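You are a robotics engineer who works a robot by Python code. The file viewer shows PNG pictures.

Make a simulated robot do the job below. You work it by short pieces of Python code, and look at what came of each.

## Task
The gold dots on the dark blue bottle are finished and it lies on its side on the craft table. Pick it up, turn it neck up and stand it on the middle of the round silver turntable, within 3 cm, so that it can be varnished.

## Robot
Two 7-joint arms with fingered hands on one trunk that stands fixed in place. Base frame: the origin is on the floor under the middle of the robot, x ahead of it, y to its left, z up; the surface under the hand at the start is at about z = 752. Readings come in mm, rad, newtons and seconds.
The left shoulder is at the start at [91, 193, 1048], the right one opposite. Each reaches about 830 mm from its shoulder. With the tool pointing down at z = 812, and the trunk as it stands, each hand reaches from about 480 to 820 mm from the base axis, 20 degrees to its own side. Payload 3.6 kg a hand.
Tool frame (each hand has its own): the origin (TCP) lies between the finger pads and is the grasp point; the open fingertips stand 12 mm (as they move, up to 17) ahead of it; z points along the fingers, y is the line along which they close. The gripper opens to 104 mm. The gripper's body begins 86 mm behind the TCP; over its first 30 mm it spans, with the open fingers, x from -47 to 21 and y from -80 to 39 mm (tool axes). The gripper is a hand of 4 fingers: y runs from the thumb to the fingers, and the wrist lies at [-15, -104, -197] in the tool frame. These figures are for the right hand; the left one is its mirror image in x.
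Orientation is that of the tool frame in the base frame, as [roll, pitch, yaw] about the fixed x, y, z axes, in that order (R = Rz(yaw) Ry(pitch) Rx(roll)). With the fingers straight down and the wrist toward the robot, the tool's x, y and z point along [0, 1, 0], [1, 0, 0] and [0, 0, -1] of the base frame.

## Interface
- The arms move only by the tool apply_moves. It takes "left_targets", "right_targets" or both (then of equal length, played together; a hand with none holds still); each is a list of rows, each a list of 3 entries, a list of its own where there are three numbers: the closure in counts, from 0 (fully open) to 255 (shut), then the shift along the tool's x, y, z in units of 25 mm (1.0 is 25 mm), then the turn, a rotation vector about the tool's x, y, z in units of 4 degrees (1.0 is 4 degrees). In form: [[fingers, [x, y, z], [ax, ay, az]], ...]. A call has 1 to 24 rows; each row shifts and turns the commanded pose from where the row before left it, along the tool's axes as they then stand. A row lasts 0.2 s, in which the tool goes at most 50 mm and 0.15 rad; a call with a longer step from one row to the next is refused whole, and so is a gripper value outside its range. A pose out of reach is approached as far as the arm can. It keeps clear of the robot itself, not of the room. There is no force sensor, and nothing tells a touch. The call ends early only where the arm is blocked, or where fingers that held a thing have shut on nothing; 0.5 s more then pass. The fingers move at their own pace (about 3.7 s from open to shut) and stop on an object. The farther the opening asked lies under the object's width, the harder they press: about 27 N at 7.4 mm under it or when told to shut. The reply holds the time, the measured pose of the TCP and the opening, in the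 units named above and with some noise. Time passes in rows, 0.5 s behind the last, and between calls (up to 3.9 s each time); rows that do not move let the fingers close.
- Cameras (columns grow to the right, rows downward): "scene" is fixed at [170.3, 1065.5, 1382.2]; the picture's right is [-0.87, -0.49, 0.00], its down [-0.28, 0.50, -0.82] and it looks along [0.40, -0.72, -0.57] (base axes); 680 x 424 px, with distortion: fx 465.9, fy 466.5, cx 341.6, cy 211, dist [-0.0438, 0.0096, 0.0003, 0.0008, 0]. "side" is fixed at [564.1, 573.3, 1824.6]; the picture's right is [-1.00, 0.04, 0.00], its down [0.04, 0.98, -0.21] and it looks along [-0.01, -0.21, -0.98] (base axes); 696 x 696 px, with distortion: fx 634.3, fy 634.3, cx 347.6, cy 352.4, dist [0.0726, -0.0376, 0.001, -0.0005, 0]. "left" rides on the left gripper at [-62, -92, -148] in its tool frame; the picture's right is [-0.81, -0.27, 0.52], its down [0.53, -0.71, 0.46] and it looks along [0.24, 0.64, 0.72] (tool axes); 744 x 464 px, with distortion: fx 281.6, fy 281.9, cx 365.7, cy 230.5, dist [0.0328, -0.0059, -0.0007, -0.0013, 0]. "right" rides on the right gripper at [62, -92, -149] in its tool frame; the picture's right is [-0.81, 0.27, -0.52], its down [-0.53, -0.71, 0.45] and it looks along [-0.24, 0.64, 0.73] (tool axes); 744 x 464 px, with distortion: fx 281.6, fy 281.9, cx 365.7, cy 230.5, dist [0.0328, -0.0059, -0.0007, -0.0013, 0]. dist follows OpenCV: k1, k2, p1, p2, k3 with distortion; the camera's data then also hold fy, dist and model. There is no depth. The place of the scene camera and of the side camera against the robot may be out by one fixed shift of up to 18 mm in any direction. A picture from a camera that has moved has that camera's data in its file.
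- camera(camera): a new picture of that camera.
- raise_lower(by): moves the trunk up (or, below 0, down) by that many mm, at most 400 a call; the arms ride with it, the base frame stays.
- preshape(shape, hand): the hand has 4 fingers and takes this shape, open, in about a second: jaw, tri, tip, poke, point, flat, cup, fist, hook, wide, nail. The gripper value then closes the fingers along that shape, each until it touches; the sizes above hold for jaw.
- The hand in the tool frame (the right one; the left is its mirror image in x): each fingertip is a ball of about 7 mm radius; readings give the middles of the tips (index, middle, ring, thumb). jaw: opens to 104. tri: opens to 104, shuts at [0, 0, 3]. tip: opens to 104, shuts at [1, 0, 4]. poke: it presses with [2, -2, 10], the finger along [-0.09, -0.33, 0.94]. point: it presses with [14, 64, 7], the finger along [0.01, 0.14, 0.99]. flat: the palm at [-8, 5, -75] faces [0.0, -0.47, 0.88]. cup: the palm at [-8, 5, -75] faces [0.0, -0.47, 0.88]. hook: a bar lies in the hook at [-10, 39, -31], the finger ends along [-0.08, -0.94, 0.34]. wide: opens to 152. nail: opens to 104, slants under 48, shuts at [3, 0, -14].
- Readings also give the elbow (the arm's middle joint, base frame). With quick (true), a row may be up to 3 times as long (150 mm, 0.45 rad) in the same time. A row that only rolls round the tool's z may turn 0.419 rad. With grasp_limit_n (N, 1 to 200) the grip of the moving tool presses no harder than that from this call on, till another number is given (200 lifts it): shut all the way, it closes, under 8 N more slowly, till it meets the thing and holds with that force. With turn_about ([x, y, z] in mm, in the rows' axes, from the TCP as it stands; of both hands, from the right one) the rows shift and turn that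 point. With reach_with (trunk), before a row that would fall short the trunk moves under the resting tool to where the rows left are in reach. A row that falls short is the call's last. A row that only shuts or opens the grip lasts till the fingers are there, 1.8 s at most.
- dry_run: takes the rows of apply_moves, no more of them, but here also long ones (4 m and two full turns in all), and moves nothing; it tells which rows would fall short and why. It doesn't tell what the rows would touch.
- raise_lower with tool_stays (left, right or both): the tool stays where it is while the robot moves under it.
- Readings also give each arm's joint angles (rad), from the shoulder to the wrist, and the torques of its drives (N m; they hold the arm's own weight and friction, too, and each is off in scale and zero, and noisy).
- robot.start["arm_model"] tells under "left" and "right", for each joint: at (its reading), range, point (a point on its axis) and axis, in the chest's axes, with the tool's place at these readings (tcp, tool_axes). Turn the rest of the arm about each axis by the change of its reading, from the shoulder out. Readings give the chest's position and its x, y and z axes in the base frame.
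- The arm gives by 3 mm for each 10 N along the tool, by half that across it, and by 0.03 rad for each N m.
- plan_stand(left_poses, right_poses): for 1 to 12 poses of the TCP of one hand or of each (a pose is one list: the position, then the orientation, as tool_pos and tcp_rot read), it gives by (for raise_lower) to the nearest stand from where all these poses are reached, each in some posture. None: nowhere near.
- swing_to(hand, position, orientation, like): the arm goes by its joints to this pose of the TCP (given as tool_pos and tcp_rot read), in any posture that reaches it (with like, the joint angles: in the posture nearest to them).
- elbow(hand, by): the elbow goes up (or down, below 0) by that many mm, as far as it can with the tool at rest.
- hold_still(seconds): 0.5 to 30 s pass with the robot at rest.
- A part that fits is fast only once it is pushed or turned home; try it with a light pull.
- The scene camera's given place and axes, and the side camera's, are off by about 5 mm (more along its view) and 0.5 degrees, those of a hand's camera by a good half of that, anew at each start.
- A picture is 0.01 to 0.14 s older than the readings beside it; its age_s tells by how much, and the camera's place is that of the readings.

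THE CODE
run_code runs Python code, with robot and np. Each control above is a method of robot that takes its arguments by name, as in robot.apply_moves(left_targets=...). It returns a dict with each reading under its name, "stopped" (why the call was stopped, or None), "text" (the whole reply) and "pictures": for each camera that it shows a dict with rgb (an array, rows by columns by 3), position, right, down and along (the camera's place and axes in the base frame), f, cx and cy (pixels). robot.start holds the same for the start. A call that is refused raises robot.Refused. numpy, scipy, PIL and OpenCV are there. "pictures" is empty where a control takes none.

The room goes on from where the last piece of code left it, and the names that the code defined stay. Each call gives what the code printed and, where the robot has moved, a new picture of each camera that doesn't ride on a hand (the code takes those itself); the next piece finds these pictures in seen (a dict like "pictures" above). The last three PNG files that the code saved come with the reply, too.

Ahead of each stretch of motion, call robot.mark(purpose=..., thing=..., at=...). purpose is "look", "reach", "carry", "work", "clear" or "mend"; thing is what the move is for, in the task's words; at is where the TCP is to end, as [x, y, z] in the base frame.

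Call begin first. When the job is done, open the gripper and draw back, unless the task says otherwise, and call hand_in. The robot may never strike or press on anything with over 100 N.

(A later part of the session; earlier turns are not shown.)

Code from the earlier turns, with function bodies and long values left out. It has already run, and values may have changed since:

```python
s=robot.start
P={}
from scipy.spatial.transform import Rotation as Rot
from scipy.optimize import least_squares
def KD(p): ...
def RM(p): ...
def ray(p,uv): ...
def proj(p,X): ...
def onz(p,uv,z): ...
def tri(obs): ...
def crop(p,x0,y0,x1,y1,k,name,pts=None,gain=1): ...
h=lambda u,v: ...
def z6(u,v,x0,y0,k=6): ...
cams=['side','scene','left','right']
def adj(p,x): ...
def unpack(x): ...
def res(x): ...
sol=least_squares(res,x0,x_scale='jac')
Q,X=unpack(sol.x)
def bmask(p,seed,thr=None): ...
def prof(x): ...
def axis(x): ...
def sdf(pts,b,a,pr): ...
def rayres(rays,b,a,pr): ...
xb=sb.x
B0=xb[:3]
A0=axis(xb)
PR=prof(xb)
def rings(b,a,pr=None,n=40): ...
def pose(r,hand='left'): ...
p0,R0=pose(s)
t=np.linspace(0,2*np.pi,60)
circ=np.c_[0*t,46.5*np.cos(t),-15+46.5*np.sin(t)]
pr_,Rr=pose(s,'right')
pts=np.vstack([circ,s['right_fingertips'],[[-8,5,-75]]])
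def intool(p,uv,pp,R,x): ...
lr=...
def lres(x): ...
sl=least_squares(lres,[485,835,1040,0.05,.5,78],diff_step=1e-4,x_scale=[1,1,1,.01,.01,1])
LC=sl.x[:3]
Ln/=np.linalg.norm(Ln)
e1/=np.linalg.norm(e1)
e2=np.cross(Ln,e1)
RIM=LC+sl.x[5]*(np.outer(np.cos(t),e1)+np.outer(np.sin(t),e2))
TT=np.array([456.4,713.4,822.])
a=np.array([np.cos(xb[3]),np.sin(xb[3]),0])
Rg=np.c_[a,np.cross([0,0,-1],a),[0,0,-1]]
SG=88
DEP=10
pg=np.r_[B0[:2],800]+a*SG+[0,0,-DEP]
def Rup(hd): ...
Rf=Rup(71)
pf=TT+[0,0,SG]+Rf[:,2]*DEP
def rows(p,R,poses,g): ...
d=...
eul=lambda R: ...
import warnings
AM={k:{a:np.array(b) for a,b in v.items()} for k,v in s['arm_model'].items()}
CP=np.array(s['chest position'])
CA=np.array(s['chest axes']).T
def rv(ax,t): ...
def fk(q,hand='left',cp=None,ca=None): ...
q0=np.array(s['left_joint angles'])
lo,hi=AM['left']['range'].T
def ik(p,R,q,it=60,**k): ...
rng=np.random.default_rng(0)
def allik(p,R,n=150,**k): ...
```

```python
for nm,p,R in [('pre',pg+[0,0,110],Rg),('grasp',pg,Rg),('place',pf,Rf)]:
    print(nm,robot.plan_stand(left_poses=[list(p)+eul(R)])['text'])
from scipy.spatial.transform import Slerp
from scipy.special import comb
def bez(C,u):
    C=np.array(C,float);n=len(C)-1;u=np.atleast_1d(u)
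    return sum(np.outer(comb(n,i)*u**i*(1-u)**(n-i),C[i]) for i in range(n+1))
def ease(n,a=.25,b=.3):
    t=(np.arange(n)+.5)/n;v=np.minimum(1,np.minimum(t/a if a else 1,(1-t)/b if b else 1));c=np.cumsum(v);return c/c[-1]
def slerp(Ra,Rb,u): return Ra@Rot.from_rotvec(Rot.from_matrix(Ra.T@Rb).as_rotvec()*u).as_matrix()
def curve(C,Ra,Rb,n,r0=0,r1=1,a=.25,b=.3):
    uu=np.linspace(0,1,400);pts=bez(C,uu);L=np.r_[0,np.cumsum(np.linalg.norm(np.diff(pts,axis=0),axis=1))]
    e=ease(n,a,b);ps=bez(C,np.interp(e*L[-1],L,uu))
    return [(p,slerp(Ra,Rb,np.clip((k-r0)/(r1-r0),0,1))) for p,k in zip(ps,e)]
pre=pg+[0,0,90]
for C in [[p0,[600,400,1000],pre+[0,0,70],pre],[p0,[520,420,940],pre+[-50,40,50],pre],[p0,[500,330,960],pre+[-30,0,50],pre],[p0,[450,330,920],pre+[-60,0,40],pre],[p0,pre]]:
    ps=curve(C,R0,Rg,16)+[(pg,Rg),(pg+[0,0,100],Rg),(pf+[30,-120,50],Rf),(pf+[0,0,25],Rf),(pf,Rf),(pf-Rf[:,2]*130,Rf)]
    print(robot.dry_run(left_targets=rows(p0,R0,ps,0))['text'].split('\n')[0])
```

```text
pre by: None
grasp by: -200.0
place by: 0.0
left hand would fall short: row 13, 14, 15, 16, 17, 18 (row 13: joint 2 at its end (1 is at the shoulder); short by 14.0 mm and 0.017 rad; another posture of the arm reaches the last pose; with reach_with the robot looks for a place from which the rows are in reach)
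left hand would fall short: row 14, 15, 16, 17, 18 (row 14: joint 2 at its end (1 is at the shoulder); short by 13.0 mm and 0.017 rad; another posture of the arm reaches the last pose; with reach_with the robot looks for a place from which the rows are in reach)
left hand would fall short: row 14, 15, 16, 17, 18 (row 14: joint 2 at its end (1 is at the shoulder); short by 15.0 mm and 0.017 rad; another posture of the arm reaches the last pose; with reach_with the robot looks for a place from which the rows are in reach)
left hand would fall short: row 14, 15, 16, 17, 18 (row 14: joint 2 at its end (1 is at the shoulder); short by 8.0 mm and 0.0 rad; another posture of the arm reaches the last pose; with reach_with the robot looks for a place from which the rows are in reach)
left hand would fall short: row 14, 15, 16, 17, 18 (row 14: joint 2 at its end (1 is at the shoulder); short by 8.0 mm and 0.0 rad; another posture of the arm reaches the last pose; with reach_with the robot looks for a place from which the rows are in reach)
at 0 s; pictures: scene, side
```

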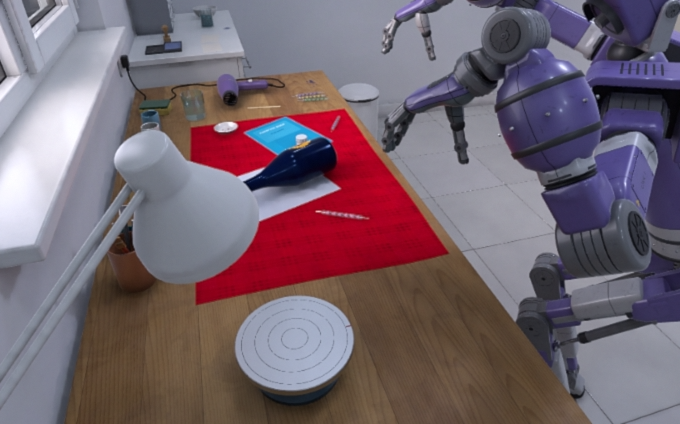

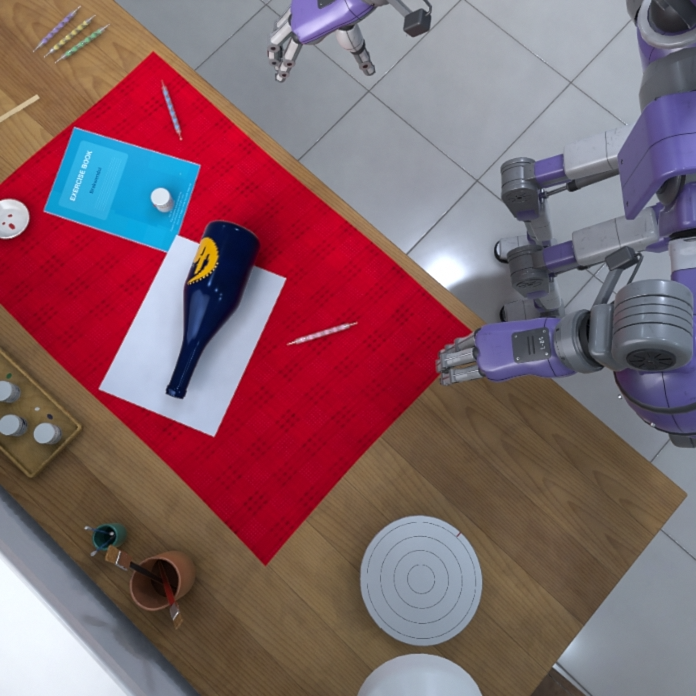

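```python
q=q0.copy()
for p,R in curve([p0,pre],R0,Rg,16):
    q,e=ik(p,R,q);print(p.round(),q.round(2),fk(q)[2][3].round(),round(e,4))
def dr(ps,p=None,R=None,**k):
    return robot.dry_run(left_targets=rows(p0 if p is None else p,R0 if R is None else R,ps,0),**k)['text'].split('\nleft fingertips')[0]
print(dr([(pre,Rg),(pg,Rg)]))
print(dr([(pre,Rg)]))
print(dr([(p0,R0),(pre,Rg),(pg,Rg)],right_targets=rows(pr_,Rr,[(pr_+[-30,-250,0],Rr)]*3,0)))
for dx in [0,-15,-30,-60]:
  for dy in [0,100]:
    print(dx,dy,robot.plan_stand(left_poses=[list(pg+[dx,dy,0])+eul(Rg)])['text'])
```

```text
[ 380.  425. 1027.] [ 0.49  1.35  0.99  2.07  1.53 -1.83  0.32] [ 101.  503. 1002.] 0.0
[ 393.  419. 1022.] [ 0.48  1.38  0.95  2.07  1.53 -1.77  0.33] [ 102.  503. 1009.] 0.0
[ 414.  409. 1014.] [ 0.45  1.43  0.88  2.05  1.53 -1.66  0.35] [ 105.  505. 1023.] 0.0
[ 443.  394. 1003.] [ 0.41  1.52  0.79  2.03  1.54 -1.51  0.37] [ 111.  505. 1048.] 0.0001
[477. 377. 990.] [ 0.34  1.65  0.69  1.98  1.57 -1.32  0.39] [ 124.  502. 1083.] 0.0001
[511. 360. 977.] [ 0.24  1.8   0.64  1.91  1.62 -1.13  0.4 ] [ 145.  492. 1121.] 0.0001
[544. 343. 964.] [ 0.11  1.94  0.64  1.83  1.68 -0.97  0.39] [ 173.  477. 1149.] 0.0
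[578. 327. 952.] [-0.02  2.07  0.66  1.73  1.74 -0.86  0.36] [ 207.  459. 1165.] 0.0
[612. 310. 939.] [-0.15  2.18  0.7   1.61  1.81 -0.78  0.31] [ 241.  438. 1171.] 0.0
[645. 293. 926.] [-0.27  2.28  0.76  1.48  1.88 -0.74  0.23] [ 274.  416. 1168.] 0.0
[679. 276. 913.] [-0.4   2.38  0.82  1.31  1.96 -0.72  0.14] [ 306.  392. 1157.] 0.0
[711. 260. 901.] [-0.52  2.48  0.89  1.13  2.04 -0.73  0.03] [ 335.  365. 1140.] 0.0
[735. 248. 892.] [-0.63  2.57  0.98  0.95  2.08 -0.77 -0.07] [ 356.  342. 1120.] 0.0059
[753. 239. 885.] [-0.77  2.57  1.25  0.79  1.92 -0.88 -0.12] [ 364.  339. 1088.] 0.1134
[763. 234. 881.] [-0.85  2.57  1.43  0.7   1.79 -0.94 -0.16] [ 367.  338. 1071.] 0.2181
[767. 232. 880.] [-0.88  2.57  1.52  0.67  1.73 -0.97 -0.17] [ 367.  338. 1065.] 0.2586
left hand would fall short: row 1, 2 (row 1: joint 2 at its end (1 is at the shoulder); short by 26.0 mm and 0.017 rad; another posture of the arm reaches the last pose; with reach_with the robot looks for a place from which the rows are in reach)
left hand would fall short: row 1 (row 1: joint 2 at its end (1 is at the shoulder); short by 26.0 mm and 0.017 rad; another posture of the arm reaches the last pose; with reach_with the robot looks for a place from which the rows are in reach)
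left hand would fall short: row 2, 3 (row 2: joint 2 at its end (1 is at the shoulder); short by 28.0 mm and 0.017 rad; another posture of the arm reaches the last pose; with reach_with the robot looks for a place from which the rows are in reach)
0 0 by: -200.0
0 100 by: None
-15 0 by: -200.0
-15 100 by: -200.0
-30 0 by: -200.0
-30 100 by: -200.0
-60 0 by: -200.0
-60 100 by: -200.0
at 0 s; pictures: scene, side
```

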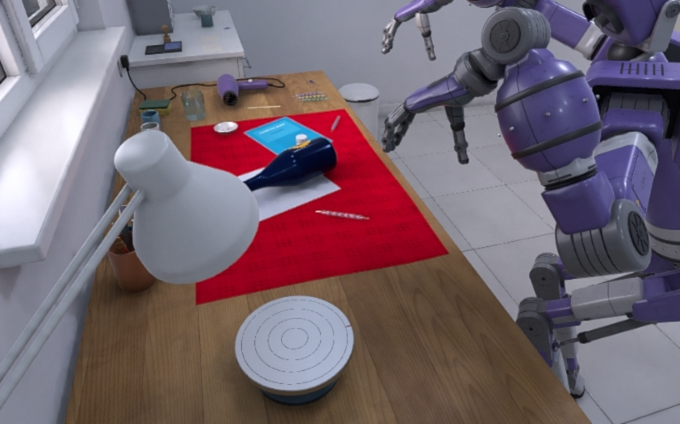

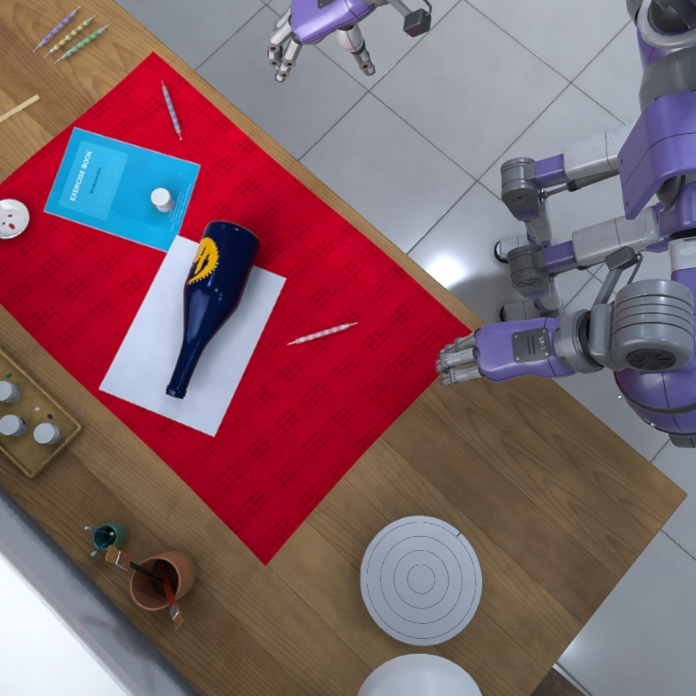

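```python
pre=pg+[0,0,115]
def carry_poses(pg,Rg,pf,Rf):
    ps=[(pg+[0,0,z],Rg) for z in (5,15,30,50,70)]
    ps+=curve([pg+[0,0,70],pg+[-10,20,190],[560,480,960],pf+[25,-70,35]],Rg,Rf,22,0,.8)
    ps+=[(pf+[0,0,20],Rf),(pf,Rf),(pf-Rf[:,2]*60,Rf),(pf-Rf[:,2]*130,Rf)]
    return ps
Jr=np.vstack([fk(s['right_joint angles'],'right')[2][3:],P['right']['position'],pr_,pr_+[60,0,0],pr_+[-60,0,0],pr_+[0,0,80]])
for qt in allik(pre,Rg):
    if qt[5]>0: continue
    path=[fk(q0+(qt-q0)*u) for u in np.linspace(0,1,21)]
    tp=np.array([f[0] for f in path]);dl=(pre-p0)/np.linalg.norm(pre-p0)
    dev=np.linalg.norm(np.cross(tp-p0,dl),axis=1).max()
    dR=min(np.linalg.norm(np.vstack([f[2][3:],f[0],f[0]+f[1]@[-62,-92,-148]])[:,None]-Jr[None],axis=2).min() for f in path)
    q=qt.copy();mm=9;ez=1e9;em=0;mx=0
    for p,R in [(pg+[0,0,50],Rg),(pg,Rg)]+carry_poses(pg,Rg,pf,Rf):
        qn,e=ik(p,R,q);mx=max(mx,np.abs(qn-q).max());q=qn;mm=min(mm,np.minimum(q-lo,hi-q).min());ez=min(ez,fk(q)[2][3:,2].min());em=max(em,e)
        if p is pf: qf=q.copy()
    print(qt.round(2),'dev',dev.round(),'minz',tp[:,2].min().round(),'dR',dR.round(),'| marg',mm.round(2),'ez',ez.round(),'step',mx.round(2),round(em,3),qf.round(2),fk(qf)[2][3].round())
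```

```text
[ 2.52  0.31 -2.57  0.58  2.74 -0.82 -0.42] dev 256.0 minz 778.0 dR 164.0 | marg 0.0 ez 925.0 step 0.31 0.0 [ 2.97  2.02 -2.39  1.66 -0.46 -0.38  0.15] [ 22. 483. 950.]
[ 2.31  0.43 -1.67  0.58  1.81 -1.   -0.22] dev 120.0 minz 834.0 dR 172.0 | marg 0.06 ez 925.0 step 0.27 0.0 [ 2.91  1.99 -2.37  1.66 -0.5  -0.4   0.24] [ 22. 486. 960.]
[ 2.21  0.42 -1.31  0.58  1.49 -1.1  -0.21] dev 87.0 minz 847.0 dR 172.0 | marg 0.32 ez 925.0 step 0.27 0.0 [ 2.28  1.83 -2.03  1.66 -0.71 -0.56  0.73] [  36.  501. 1029.]
[ 2.08  0.35 -0.78  0.58  1.02 -1.24 -0.26] dev 116.0 minz 857.0 dR 172.0 | marg 0.32 ez 925.0 step 0.31 0.0 [ 1.48  1.8  -1.44  1.66 -0.75 -0.7   0.99] [  60.  503. 1078.]
[ 2.02  0.26 -0.36  0.58  0.65 -1.33 -0.35] dev 152.0 minz 856.0 dR 172.0 | marg 0.32 ez 925.0 step 0.29 0.0 [ 0.78  1.88 -0.96  1.66 -0.73 -0.84  1.21] [  95.  497. 1120.]
[ 2.01  0.12  0.13  0.58  0.19 -1.39 -0.49] dev 201.0 minz 846.0 dR 172.0 | marg 0.32 ez 807.0 step 0.27 0.0 [ 0.26  0.87  0.73  1.66  0.25 -0.34 -0.93] [ 44. 443. 864.]
[ 2.04  0.01  0.52  0.58 -0.18 -1.39 -0.61] dev 243.0 minz 830.0 dR 172.0 | marg 0.32 ez 760.0 step 0.27 0.0 [ 0.51  0.68  0.82  1.66  0.62 -0.47 -1.59] [ 85. 405. 817.]
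[ 2.1  -0.06  0.83  0.58 -0.47 -1.36 -0.7 ] dev 275.0 minz 813.0 dR 172.0 | marg 0.16 ez 744.0 step 0.27 0.0 [ 0.8   0.48  0.97  1.66  0.74 -0.69 -2.07] [155. 358. 789.]
[ 2.31 -0.13  1.67  0.58 -1.23 -1.18 -0.87] dev 359.0 minz 741.0 dR 151.0 | marg 0.0 ez 883.0 step 0.55 0.259 [ 1.68  0.21  1.59  1.66  0.45 -1.26 -3.  ] [351. 287. 900.]
[ 2.52 -0.    2.57  0.58 -2.12 -0.92 -0.84] dev 441.0 minz 633.0 dR 144.0 | marg 0.0 ez 883.0 step 0.5 0.247 [ 1.68  0.21  1.59  1.66  0.45 -1.26 -3.  ] [351. 287. 900.]
at 0 s; pictures: none, as the robot has not moved
```

```python
for off in ([0,0,150],[-30,10,150],[-60,20,160]):
    pre=pg+off
    qt,e=ik(pre,Rg,[2.15,.4,-1.0,.6,1.2,-1.2,-.24]);print(off,qt,e)
    for u in np.linspace(0,1,11):
        p,R,J,A=fk(q0+(qt-q0)*u)
        tips=p+np.array([[-6,85,-12],[28,85,-12],[0,-85,-12]])@R.T
        print(round(u,1),p.round(),R[:,2].round(2),'elb',J[3].round(),'tipz',tips[:,2].min().round(),'bottle',sdf(tips,B0,A0,PR).min().round())
```

```text
[0, 0, 150] [ 2.212  0.349 -0.991  0.495  1.215 -1.231 -0.265] 3.303838165939984e-05
0.0 [ 375.  428. 1028.] [ 0. -0. -1.] elb [ 100.  502. 1000.] tipz 1040.0 bottle 382.0
0.1 [ 407.  446. 1003.] [ 0.02 -0.18 -0.98] elb [114. 495. 968.] tipz 1012.0 bottle 358.0
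0.2 [446. 452. 972.] [ 0.04 -0.33 -0.94] elb [138. 484. 942.] tipz 977.0 bottle 320.0
0.3 [492. 443. 939.] [ 0.03 -0.45 -0.89] elb [171. 468. 922.] tipz 940.0 bottle 268.0
0.4 [542. 417. 910.] [ 0.   -0.53 -0.85] elb [209. 449. 912.] tipz 908.0 bottle 205.0
0.5 [592. 378. 887.] [-0.04 -0.56 -0.83] elb [250. 427. 914.] tipz 883.0 bottle 137.0
0.6 [637. 332. 874.] [-0.08 -0.54 -0.84] elb [291. 401. 926.] tipz 870.0 bottle 75.0
0.7 [677. 287. 871.] [-0.11 -0.47 -0.87] elb [328. 372. 950.] tipz 868.0 bottle 33.0
0.8 [711. 252. 878.] [-0.11 -0.36 -0.93] elb [359. 341. 984.] tipz 878.0 bottle 36.0
0.9 [741. 232. 899.] [-0.08 -0.2  -0.98] elb [ 380.  309. 1024.] tipz 904.0 bottle 74.0
1.0 [767. 232. 940.] [ 0.  0. -1.] elb [ 391.  277. 1070.] tipz 952.0 bottle 127.0
[-30, 10, 150] [ 2.122  0.534 -0.989  0.874  1.211 -1.297 -0.09 ] 3.644591435080463e-05
0.0 [ 375.  428. 1028.] [ 0. -0. -1.] elb [ 100.  502. 1000.] tipz 1040.0 bottle 382.0
0.1 [ 404.  439. 1006.] [ 0.01 -0.14 -0.99] elb [113. 496. 974.] tipz 1014.0 bottle 356.0
0.2 [438. 441. 980.] [ 0.02 -0.26 -0.96] elb [134. 488. 951.] tipz 985.0 bottle 321.0
0.3 [478. 432. 953.] [ 0.01 -0.36 -0.93] elb [162. 476. 935.] tipz 956.0 bottle 276.0
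0.4 [521. 410. 930.] [-0.01 -0.42 -0.91] elb [195. 462. 925.] tipz 931.0 bottle 223.0
0.5 [564. 380. 912.] [-0.04 -0.45 -0.89] elb [230. 445. 924.] tipz 911.0 bottle 167.0
0.6 [606. 343. 901.] [-0.07 -0.44 -0.9 ] elb [266. 425. 932.] tipz 900.0 bottle 115.0
0.7 [644. 306. 897.] [-0.09 -0.39 -0.92] elb [300. 404. 949.] tipz 897.0 bottle 76.0
0.8 [678. 274. 901.] [-0.09 -0.29 -0.95] elb [330. 380. 974.] tipz 903.0 bottle 60.0
0.9 [709. 251. 914.] [-0.06 -0.16 -0.98] elb [ 355.  356. 1006.] tipz 921.0 bottle 76.0
1.0 [737. 242. 940.] [ 0.  0. -1.] elb [ 372.  331. 1044.] tipz 952.0 bottle 114.0
[-60, 20, 160] [ 2.087  0.655 -0.974  1.094  1.226 -1.352  0.004] 5.0466397816338235e-05
0.0 [ 375.  428. 1028.] [ 0. -0. -1.] elb [ 100.  502. 1000.] tipz 1040.0 bottle 382.0
0.1 [ 402.  435. 1008.] [ 0.01 -0.12 -0.99] elb [113. 497. 977.] tipz 1017.0 bottle 357.0
0.2 [433. 434. 985.] [ 0.01 -0.22 -0.97] elb [132. 490. 958.] tipz 992.0 bottle 323.0
0.3 [468. 425. 964.] [ 0.   -0.3  -0.95] elb [157. 481. 944.] tipz 968.0 bottle 282.0
0.4 [506. 406. 945.] [-0.01 -0.36 -0.93] elb [186. 469. 935.] tipz 947.0 bottle 236.0
0.5 [545. 379. 931.] [-0.03 -0.38 -0.92] elb [218. 455. 934.] tipz 932.0 bottle 188.0
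0.6 [583. 348. 922.] [-0.05 -0.37 -0.93] elb [251. 440. 940.] tipz 923.0 bottle 143.0
0.7 [618. 316. 918.] [-0.07 -0.33 -0.94] elb [282. 422. 954.] tipz 921.0 bottle 109.0
0.8 [650. 286. 921.] [-0.07 -0.25 -0.97] elb [311. 404. 976.] tipz 926.0 bottle 89.0
0.9 [680. 264. 931.] [-0.05 -0.14 -0.99] elb [ 335.  384. 1003.] tipz 939.0 bottle 92.0
1.0 [707. 252. 950.] [ 0.  0. -1.] elb [ 353.  364. 1037.] tipz 962.0 bottle 117.0
at 0 s; pictures: none, as the robot has not moved
```

```python
pre=pg+[-70,24,160]
qt,e=ik(pre,Rg,[2.08,.68,-1.0,1.15,1.25,-1.35,0.03]);print(qt,e)
robot.mark(purpose='reach',thing='dark blue bottle',at=pg.round().tolist())
r=robot.preshape(shape='wide',hand='left');print(r['left_finger_gap'],r['left_fingertips'])
sc=robot.camera(camera='scene')['pictures']['scene']
def fix(c,p): q=dict(Q[c]);q['rgb']=p['rgb'];return q
circ=np.c_[0*t,46.5*np.cos(t),-10+46.5*np.sin(t)]
pp,RR=pose(r)
crop(fix('scene',sc),360,30,520,180,6,'a.png',proj(Q['scene'],pp+np.vstack([circ,r['left_fingertips']])@RR.T),1.5)
r=robot.swing_to(hand='left',position=pre.tolist(),orientation=eul(Rg),like=qt.tolist());print(r['text'])
L1=robot.camera(camera='left')['pictures']['left']
def fixh(p,hand='left'):
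    # carry the start's mount correction along with the hand camera
    i=cams.index(hand);R_=RM(P[hand]);d=sol.x[3+6*i:9+6*i];Rn=RM(p)
    return adj(p,np.r_[Rn.T@R_@d[:3],Rn.T@R_@d[3:]])
crop(L1,0,0,744,464,2,'l.png',proj(fixh(L1),rings(B0,A0)),1.2)
```

```text
[ 2.084  0.7   -0.994  1.159  1.25  -1.351  0.032] 2.6858114315432753e-06
149.5 [[-5.8, 81.8, -14.3], [11.2, 79.3, -10.1], [27.5, 80.5, -13.3], [1.1, -83.1, -13.6]]
time: 4.4
left_tool_pos: [697.4, 256.0, 950.0]
left_tcp_rot: [3.139, 0.0, 1.239]
left_finger_gap: 151.7
left_shape: wide
left_fingertips: [[-5.8, 82.6, -13.9], [11.3, 82.9, -12.1], [28.5, 84.4, -17.1], [0.2, -83.9, -15.2]]
left_joint angles: [2.056, 0.688, -0.939, 1.162, 1.213, -1.372, 0.028]
left_joint torques: [23.1, 1.55, 7.82, 1.29, 0.03, 0.39, 0.08]
left_elbow: [349.2, 370.1, 1029.9]
right_tool_pos: [572.5, 33.9, 1056.4]
right_tcp_rot: [3.14, -0.001, 1.572]
right_finger_gap: 103.5
right_shape: jaw
right_fingertips: [[5.7, 58.6, 3.0], [-11.3, 59.1, 4.1], [-28.2, 59.2, 0.6], [0.1, -59.4, 2.1]]
right_joint angles: [2.468, 0.222, -1.265, 1.496, -1.951, 1.749, -1.96]
right_joint torques: [15.31, 0.15, 6.89, -0.64, -0.54, -0.31, -0.06]
right_elbow: [387.2, -235.5, 1139.2]
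trunk travel left (down, up): [-276.0, 260.0]
chest position: [74.2, 0.0, 1058.7]
chest axes: [[0.8147, -0.0001, -0.5798], [0.0, 1.0, 0.0], [0.5798, 0.0, 0.8147]]
at 4 s; pictures: scene, side, a.png, l.png
```

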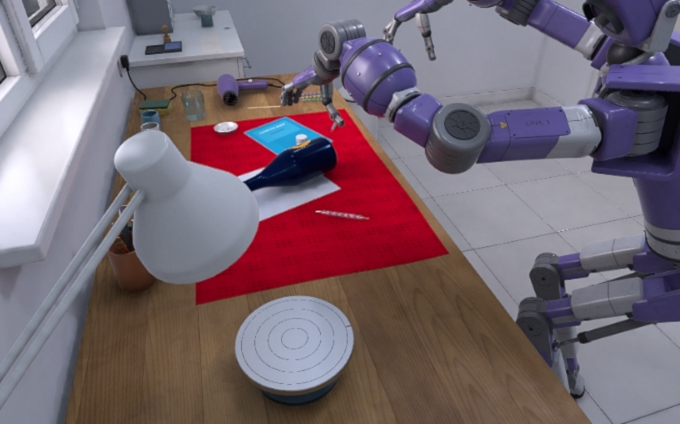

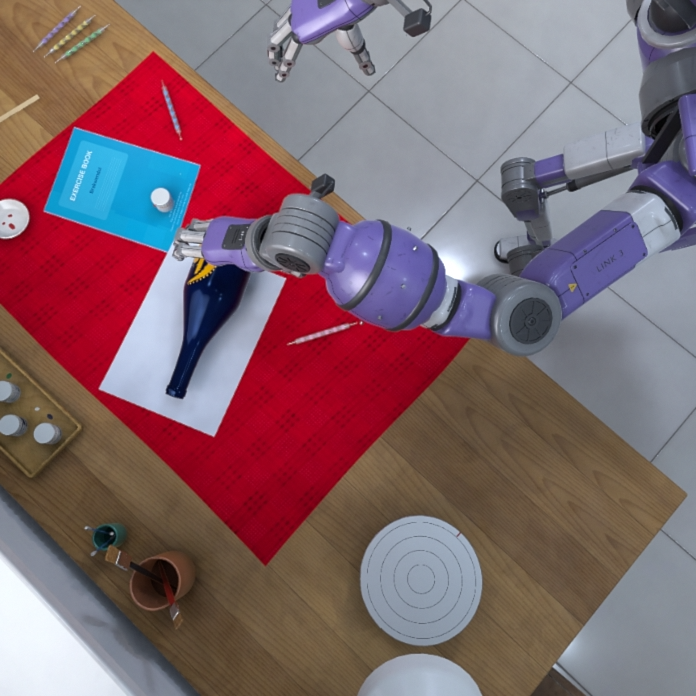

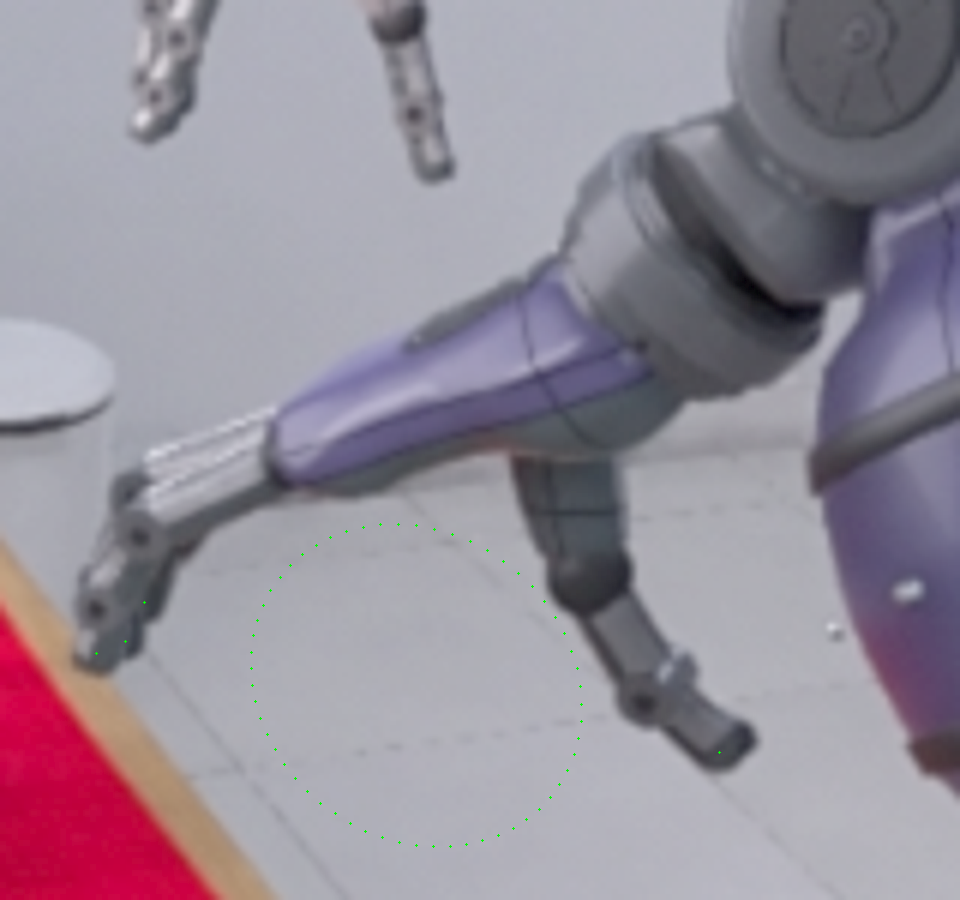

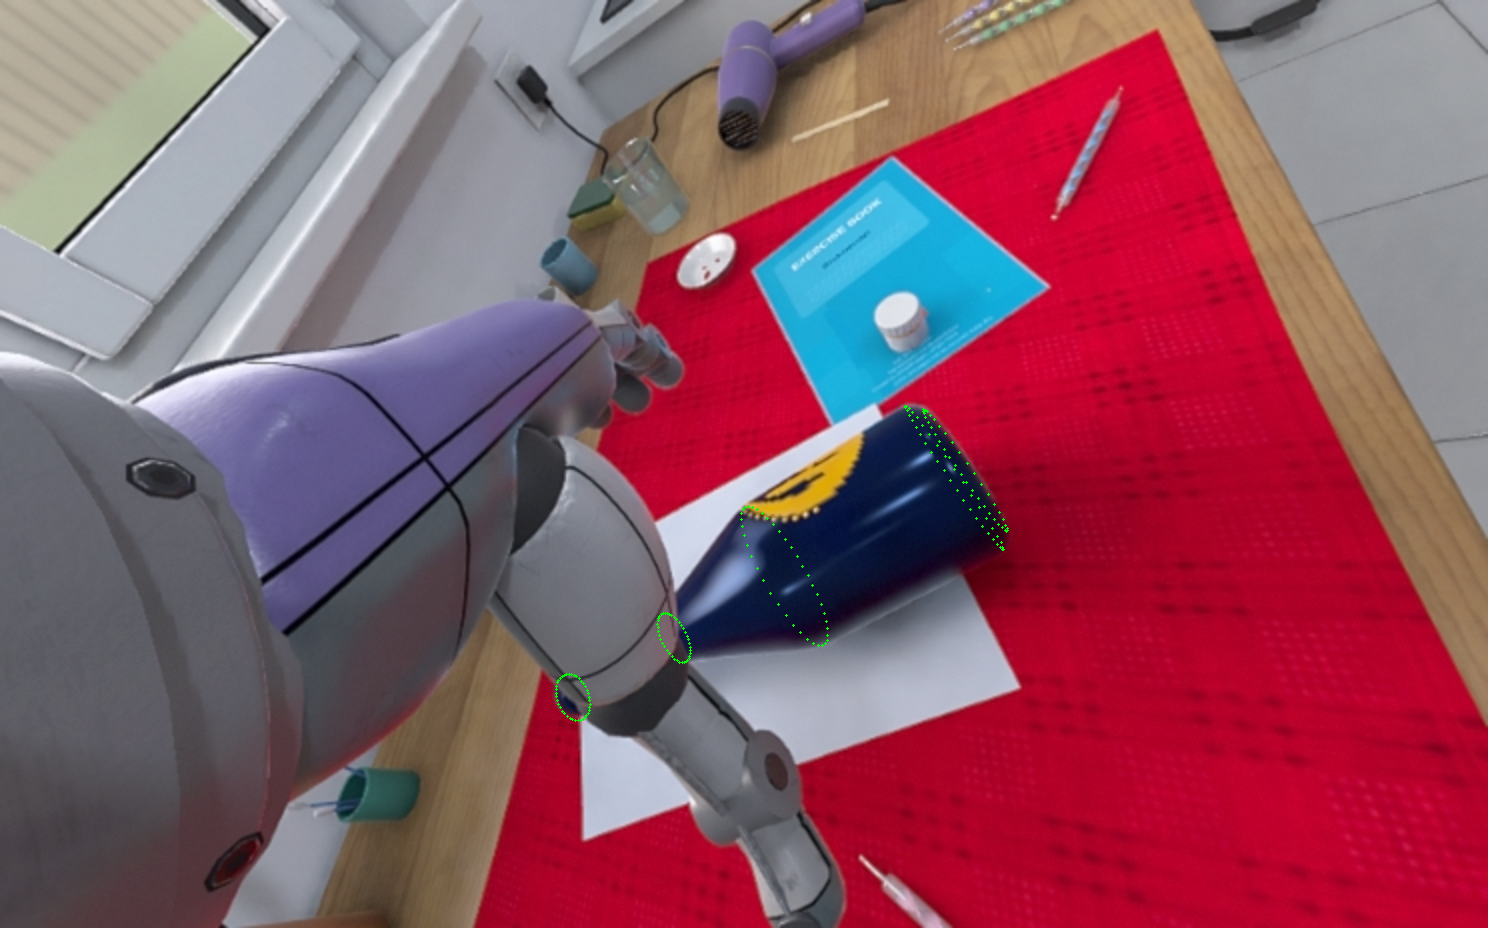

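```python
SG=86;DEP=7;YC=1.5
pg=np.r_[B0[:2],800]+a*SG+[0,0,-DEP]-Rg[:,1]*YC
pf=TT+[0,0,SG]+Rf[:,2]*DEP-Rf[:,1]*YC
cp_,cR=pre.copy(),Rg.copy()
ps=curve([pre,pg+[-5,2,140],pg+[0,0,105],pg+[0,0,70],pg],Rg,Rg,11,a=.2,b=.5)
print(np.array([p-pg for p,_ in ps]).round())
msg=dr(ps+[(pg+[0,0,100],Rg),(pf+[30,-120,50],Rf),(pf+[0,0,25],Rf),(pf,Rf),(pf-Rf[:,2]*130,Rf)],cp_,cR);print(msg)
def go(ps,g,**k):
    global cp_,cR
    r=robot.apply_moves(left_targets=rows(cp_,cR,ps,g),**k);cp_,cR=ps[-1]
    p,R=pose(r)
    print('stopped',r['stopped'],'t',r['time'],'pos',p,'err',p-cp_,np.degrees(Rot.from_matrix(cR.T@R).as_rotvec()).round(2))
    for k_ in ['left_finger_gap','left_fingertips','left_joint angles','left_joint torques','left_elbow','chest position']:print(k_,r[k_])
    return r
if 'would fall short: row' not in msg:
    r=go(ps,[0,0,0,0,5,12,20,28,35,40,40])
    L2=robot.camera(camera='left')['pictures']['left']
    crop(L2,0,0,744,464,2,'l.png',proj(fixh(L2),rings(B0,A0)),1.2)
    crop(robot.camera(camera='scene')['pictures']['scene'],230,80,400,220,6,'a.png',None,1.4)
```

```text
[[-62.  23. 155.]
 [-46.  17. 149.]
 [-25.   9. 135.]
 [-10.   4. 114.]
 [ -3.   1.  88.]
 [ -1.   0.  61.]
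 [ -0.   0.  39.]
 [ -0.   0.  22.]
 [ -0.   0.  10.]
 [ -0.   0.   2.]
 [  0.   0.   0.]]
every row is in reach
stopped None t 7.1 pos [763.9 230.8 793. ] err [-0.738 -0.137  0.   ] [-0.15 -0.06 -0.2 ]
left_finger_gap 127.7
left_fingertips [[-6.1, 69.6, -4.7], [10.4, 71.6, -2.9], [26.9, 71.6, -7.2], [-0.3, -72.1, -4.4]]
left_joint angles [1.908, 0.394, -0.93, 0.63, 1.138, -1.019, -0.241]
left_joint torques [27.4, 1.83, 5.08, 2.49, 0.18, 0.27, 0.14]
left_elbow [379.1, 289.9, 983.9]
chest position [74.2, 0.0, 1058.7]
at 7 s; pictures: scene, side, l.png, a.png
```

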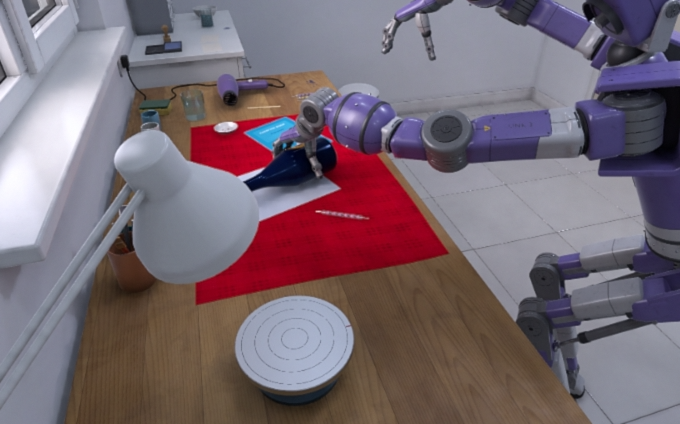

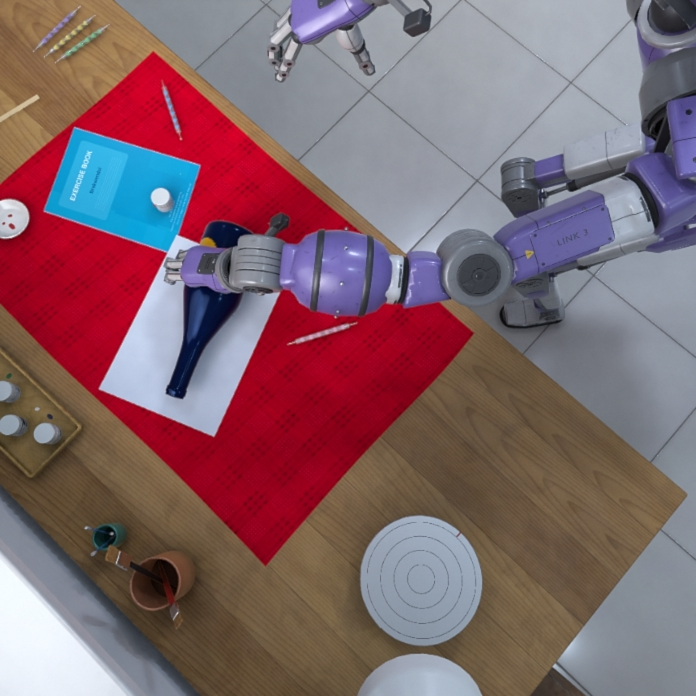

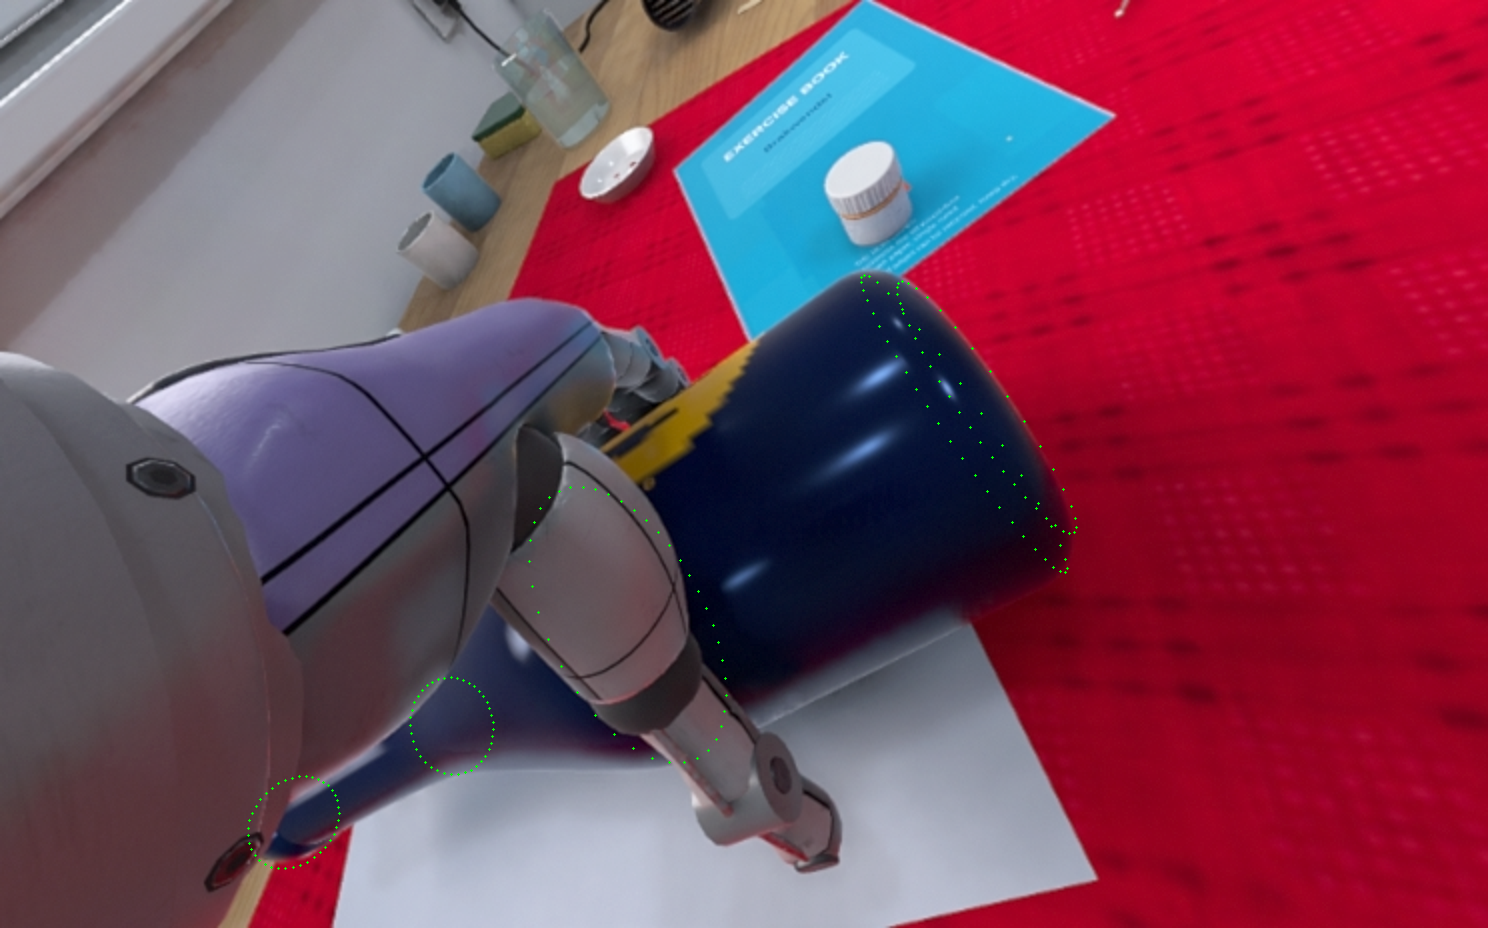

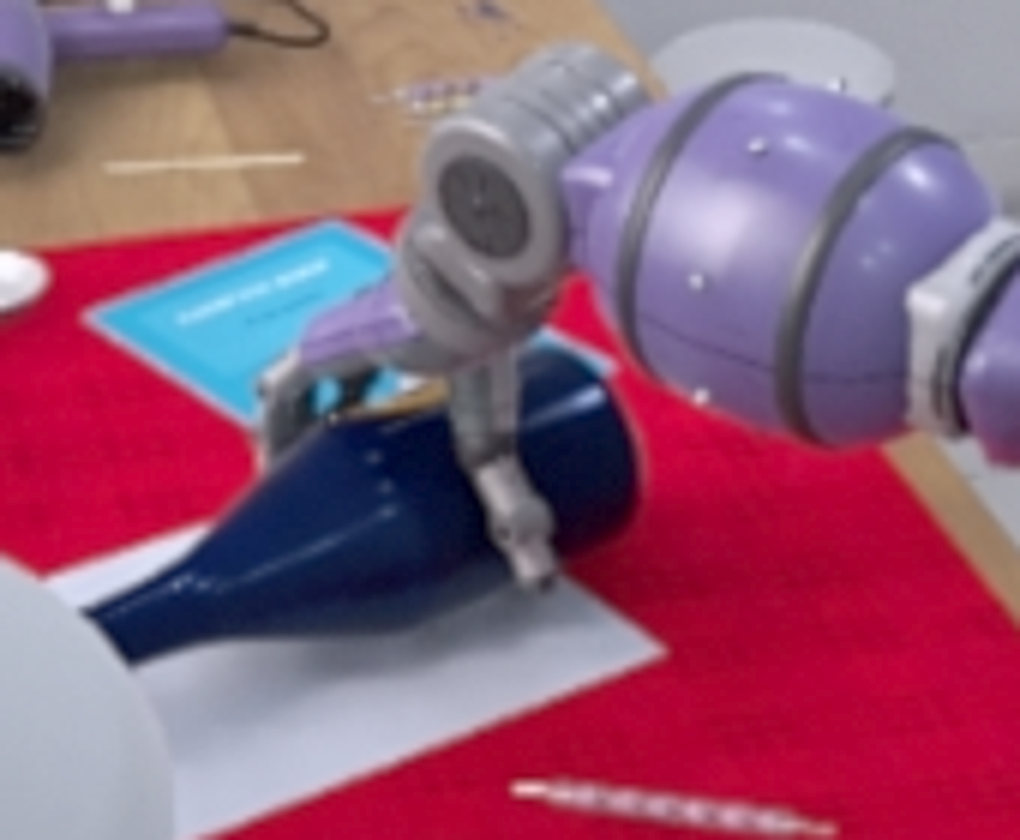

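```python
r_open=r
r=go([(pg,Rg)],255);r_closed=r
L3=robot.camera(camera='left')['pictures']['left']
crop(L3,0,0,744,464,2,'l.png',proj(fixh(L3),rings(B0,A0)),1.2)
crop(robot.camera(camera='scene')['pictures']['scene'],230,80,400,220,6,'a.png',None,1.4)
R3=robot.camera(camera='right')['pictures']['right']
crop(R3,0,0,360,280,4,'r.png',proj(fixh(R3,'right'),rings(B0,A0)),1.2)
```

```text
stopped None t 9.1 pos [763.3 230.6 794.9] err [-1.338 -0.337  1.9  ] [-0.03 -0.17 -0.26]
left_finger_gap 91.7
left_fingertips [[-6.2, 56.7, 2.9], [10.6, 51.9, 4.3], [28.2, 51.6, -0.1], [-0.4, -53.9, 2.7]]
left_joint angles [1.911, 0.396, -0.93, 0.63, 1.14, -1.025, -0.241]
left_joint torques [24.24, 0.82, 4.57, 1.54, 0.18, 0.24, -0.01]
left_elbow [382.1, 290.2, 981.2]
chest position [73.9, -0.1, 1058.7]
at 9 s; pictures: scene, side, l.png, a.png, r.png
```

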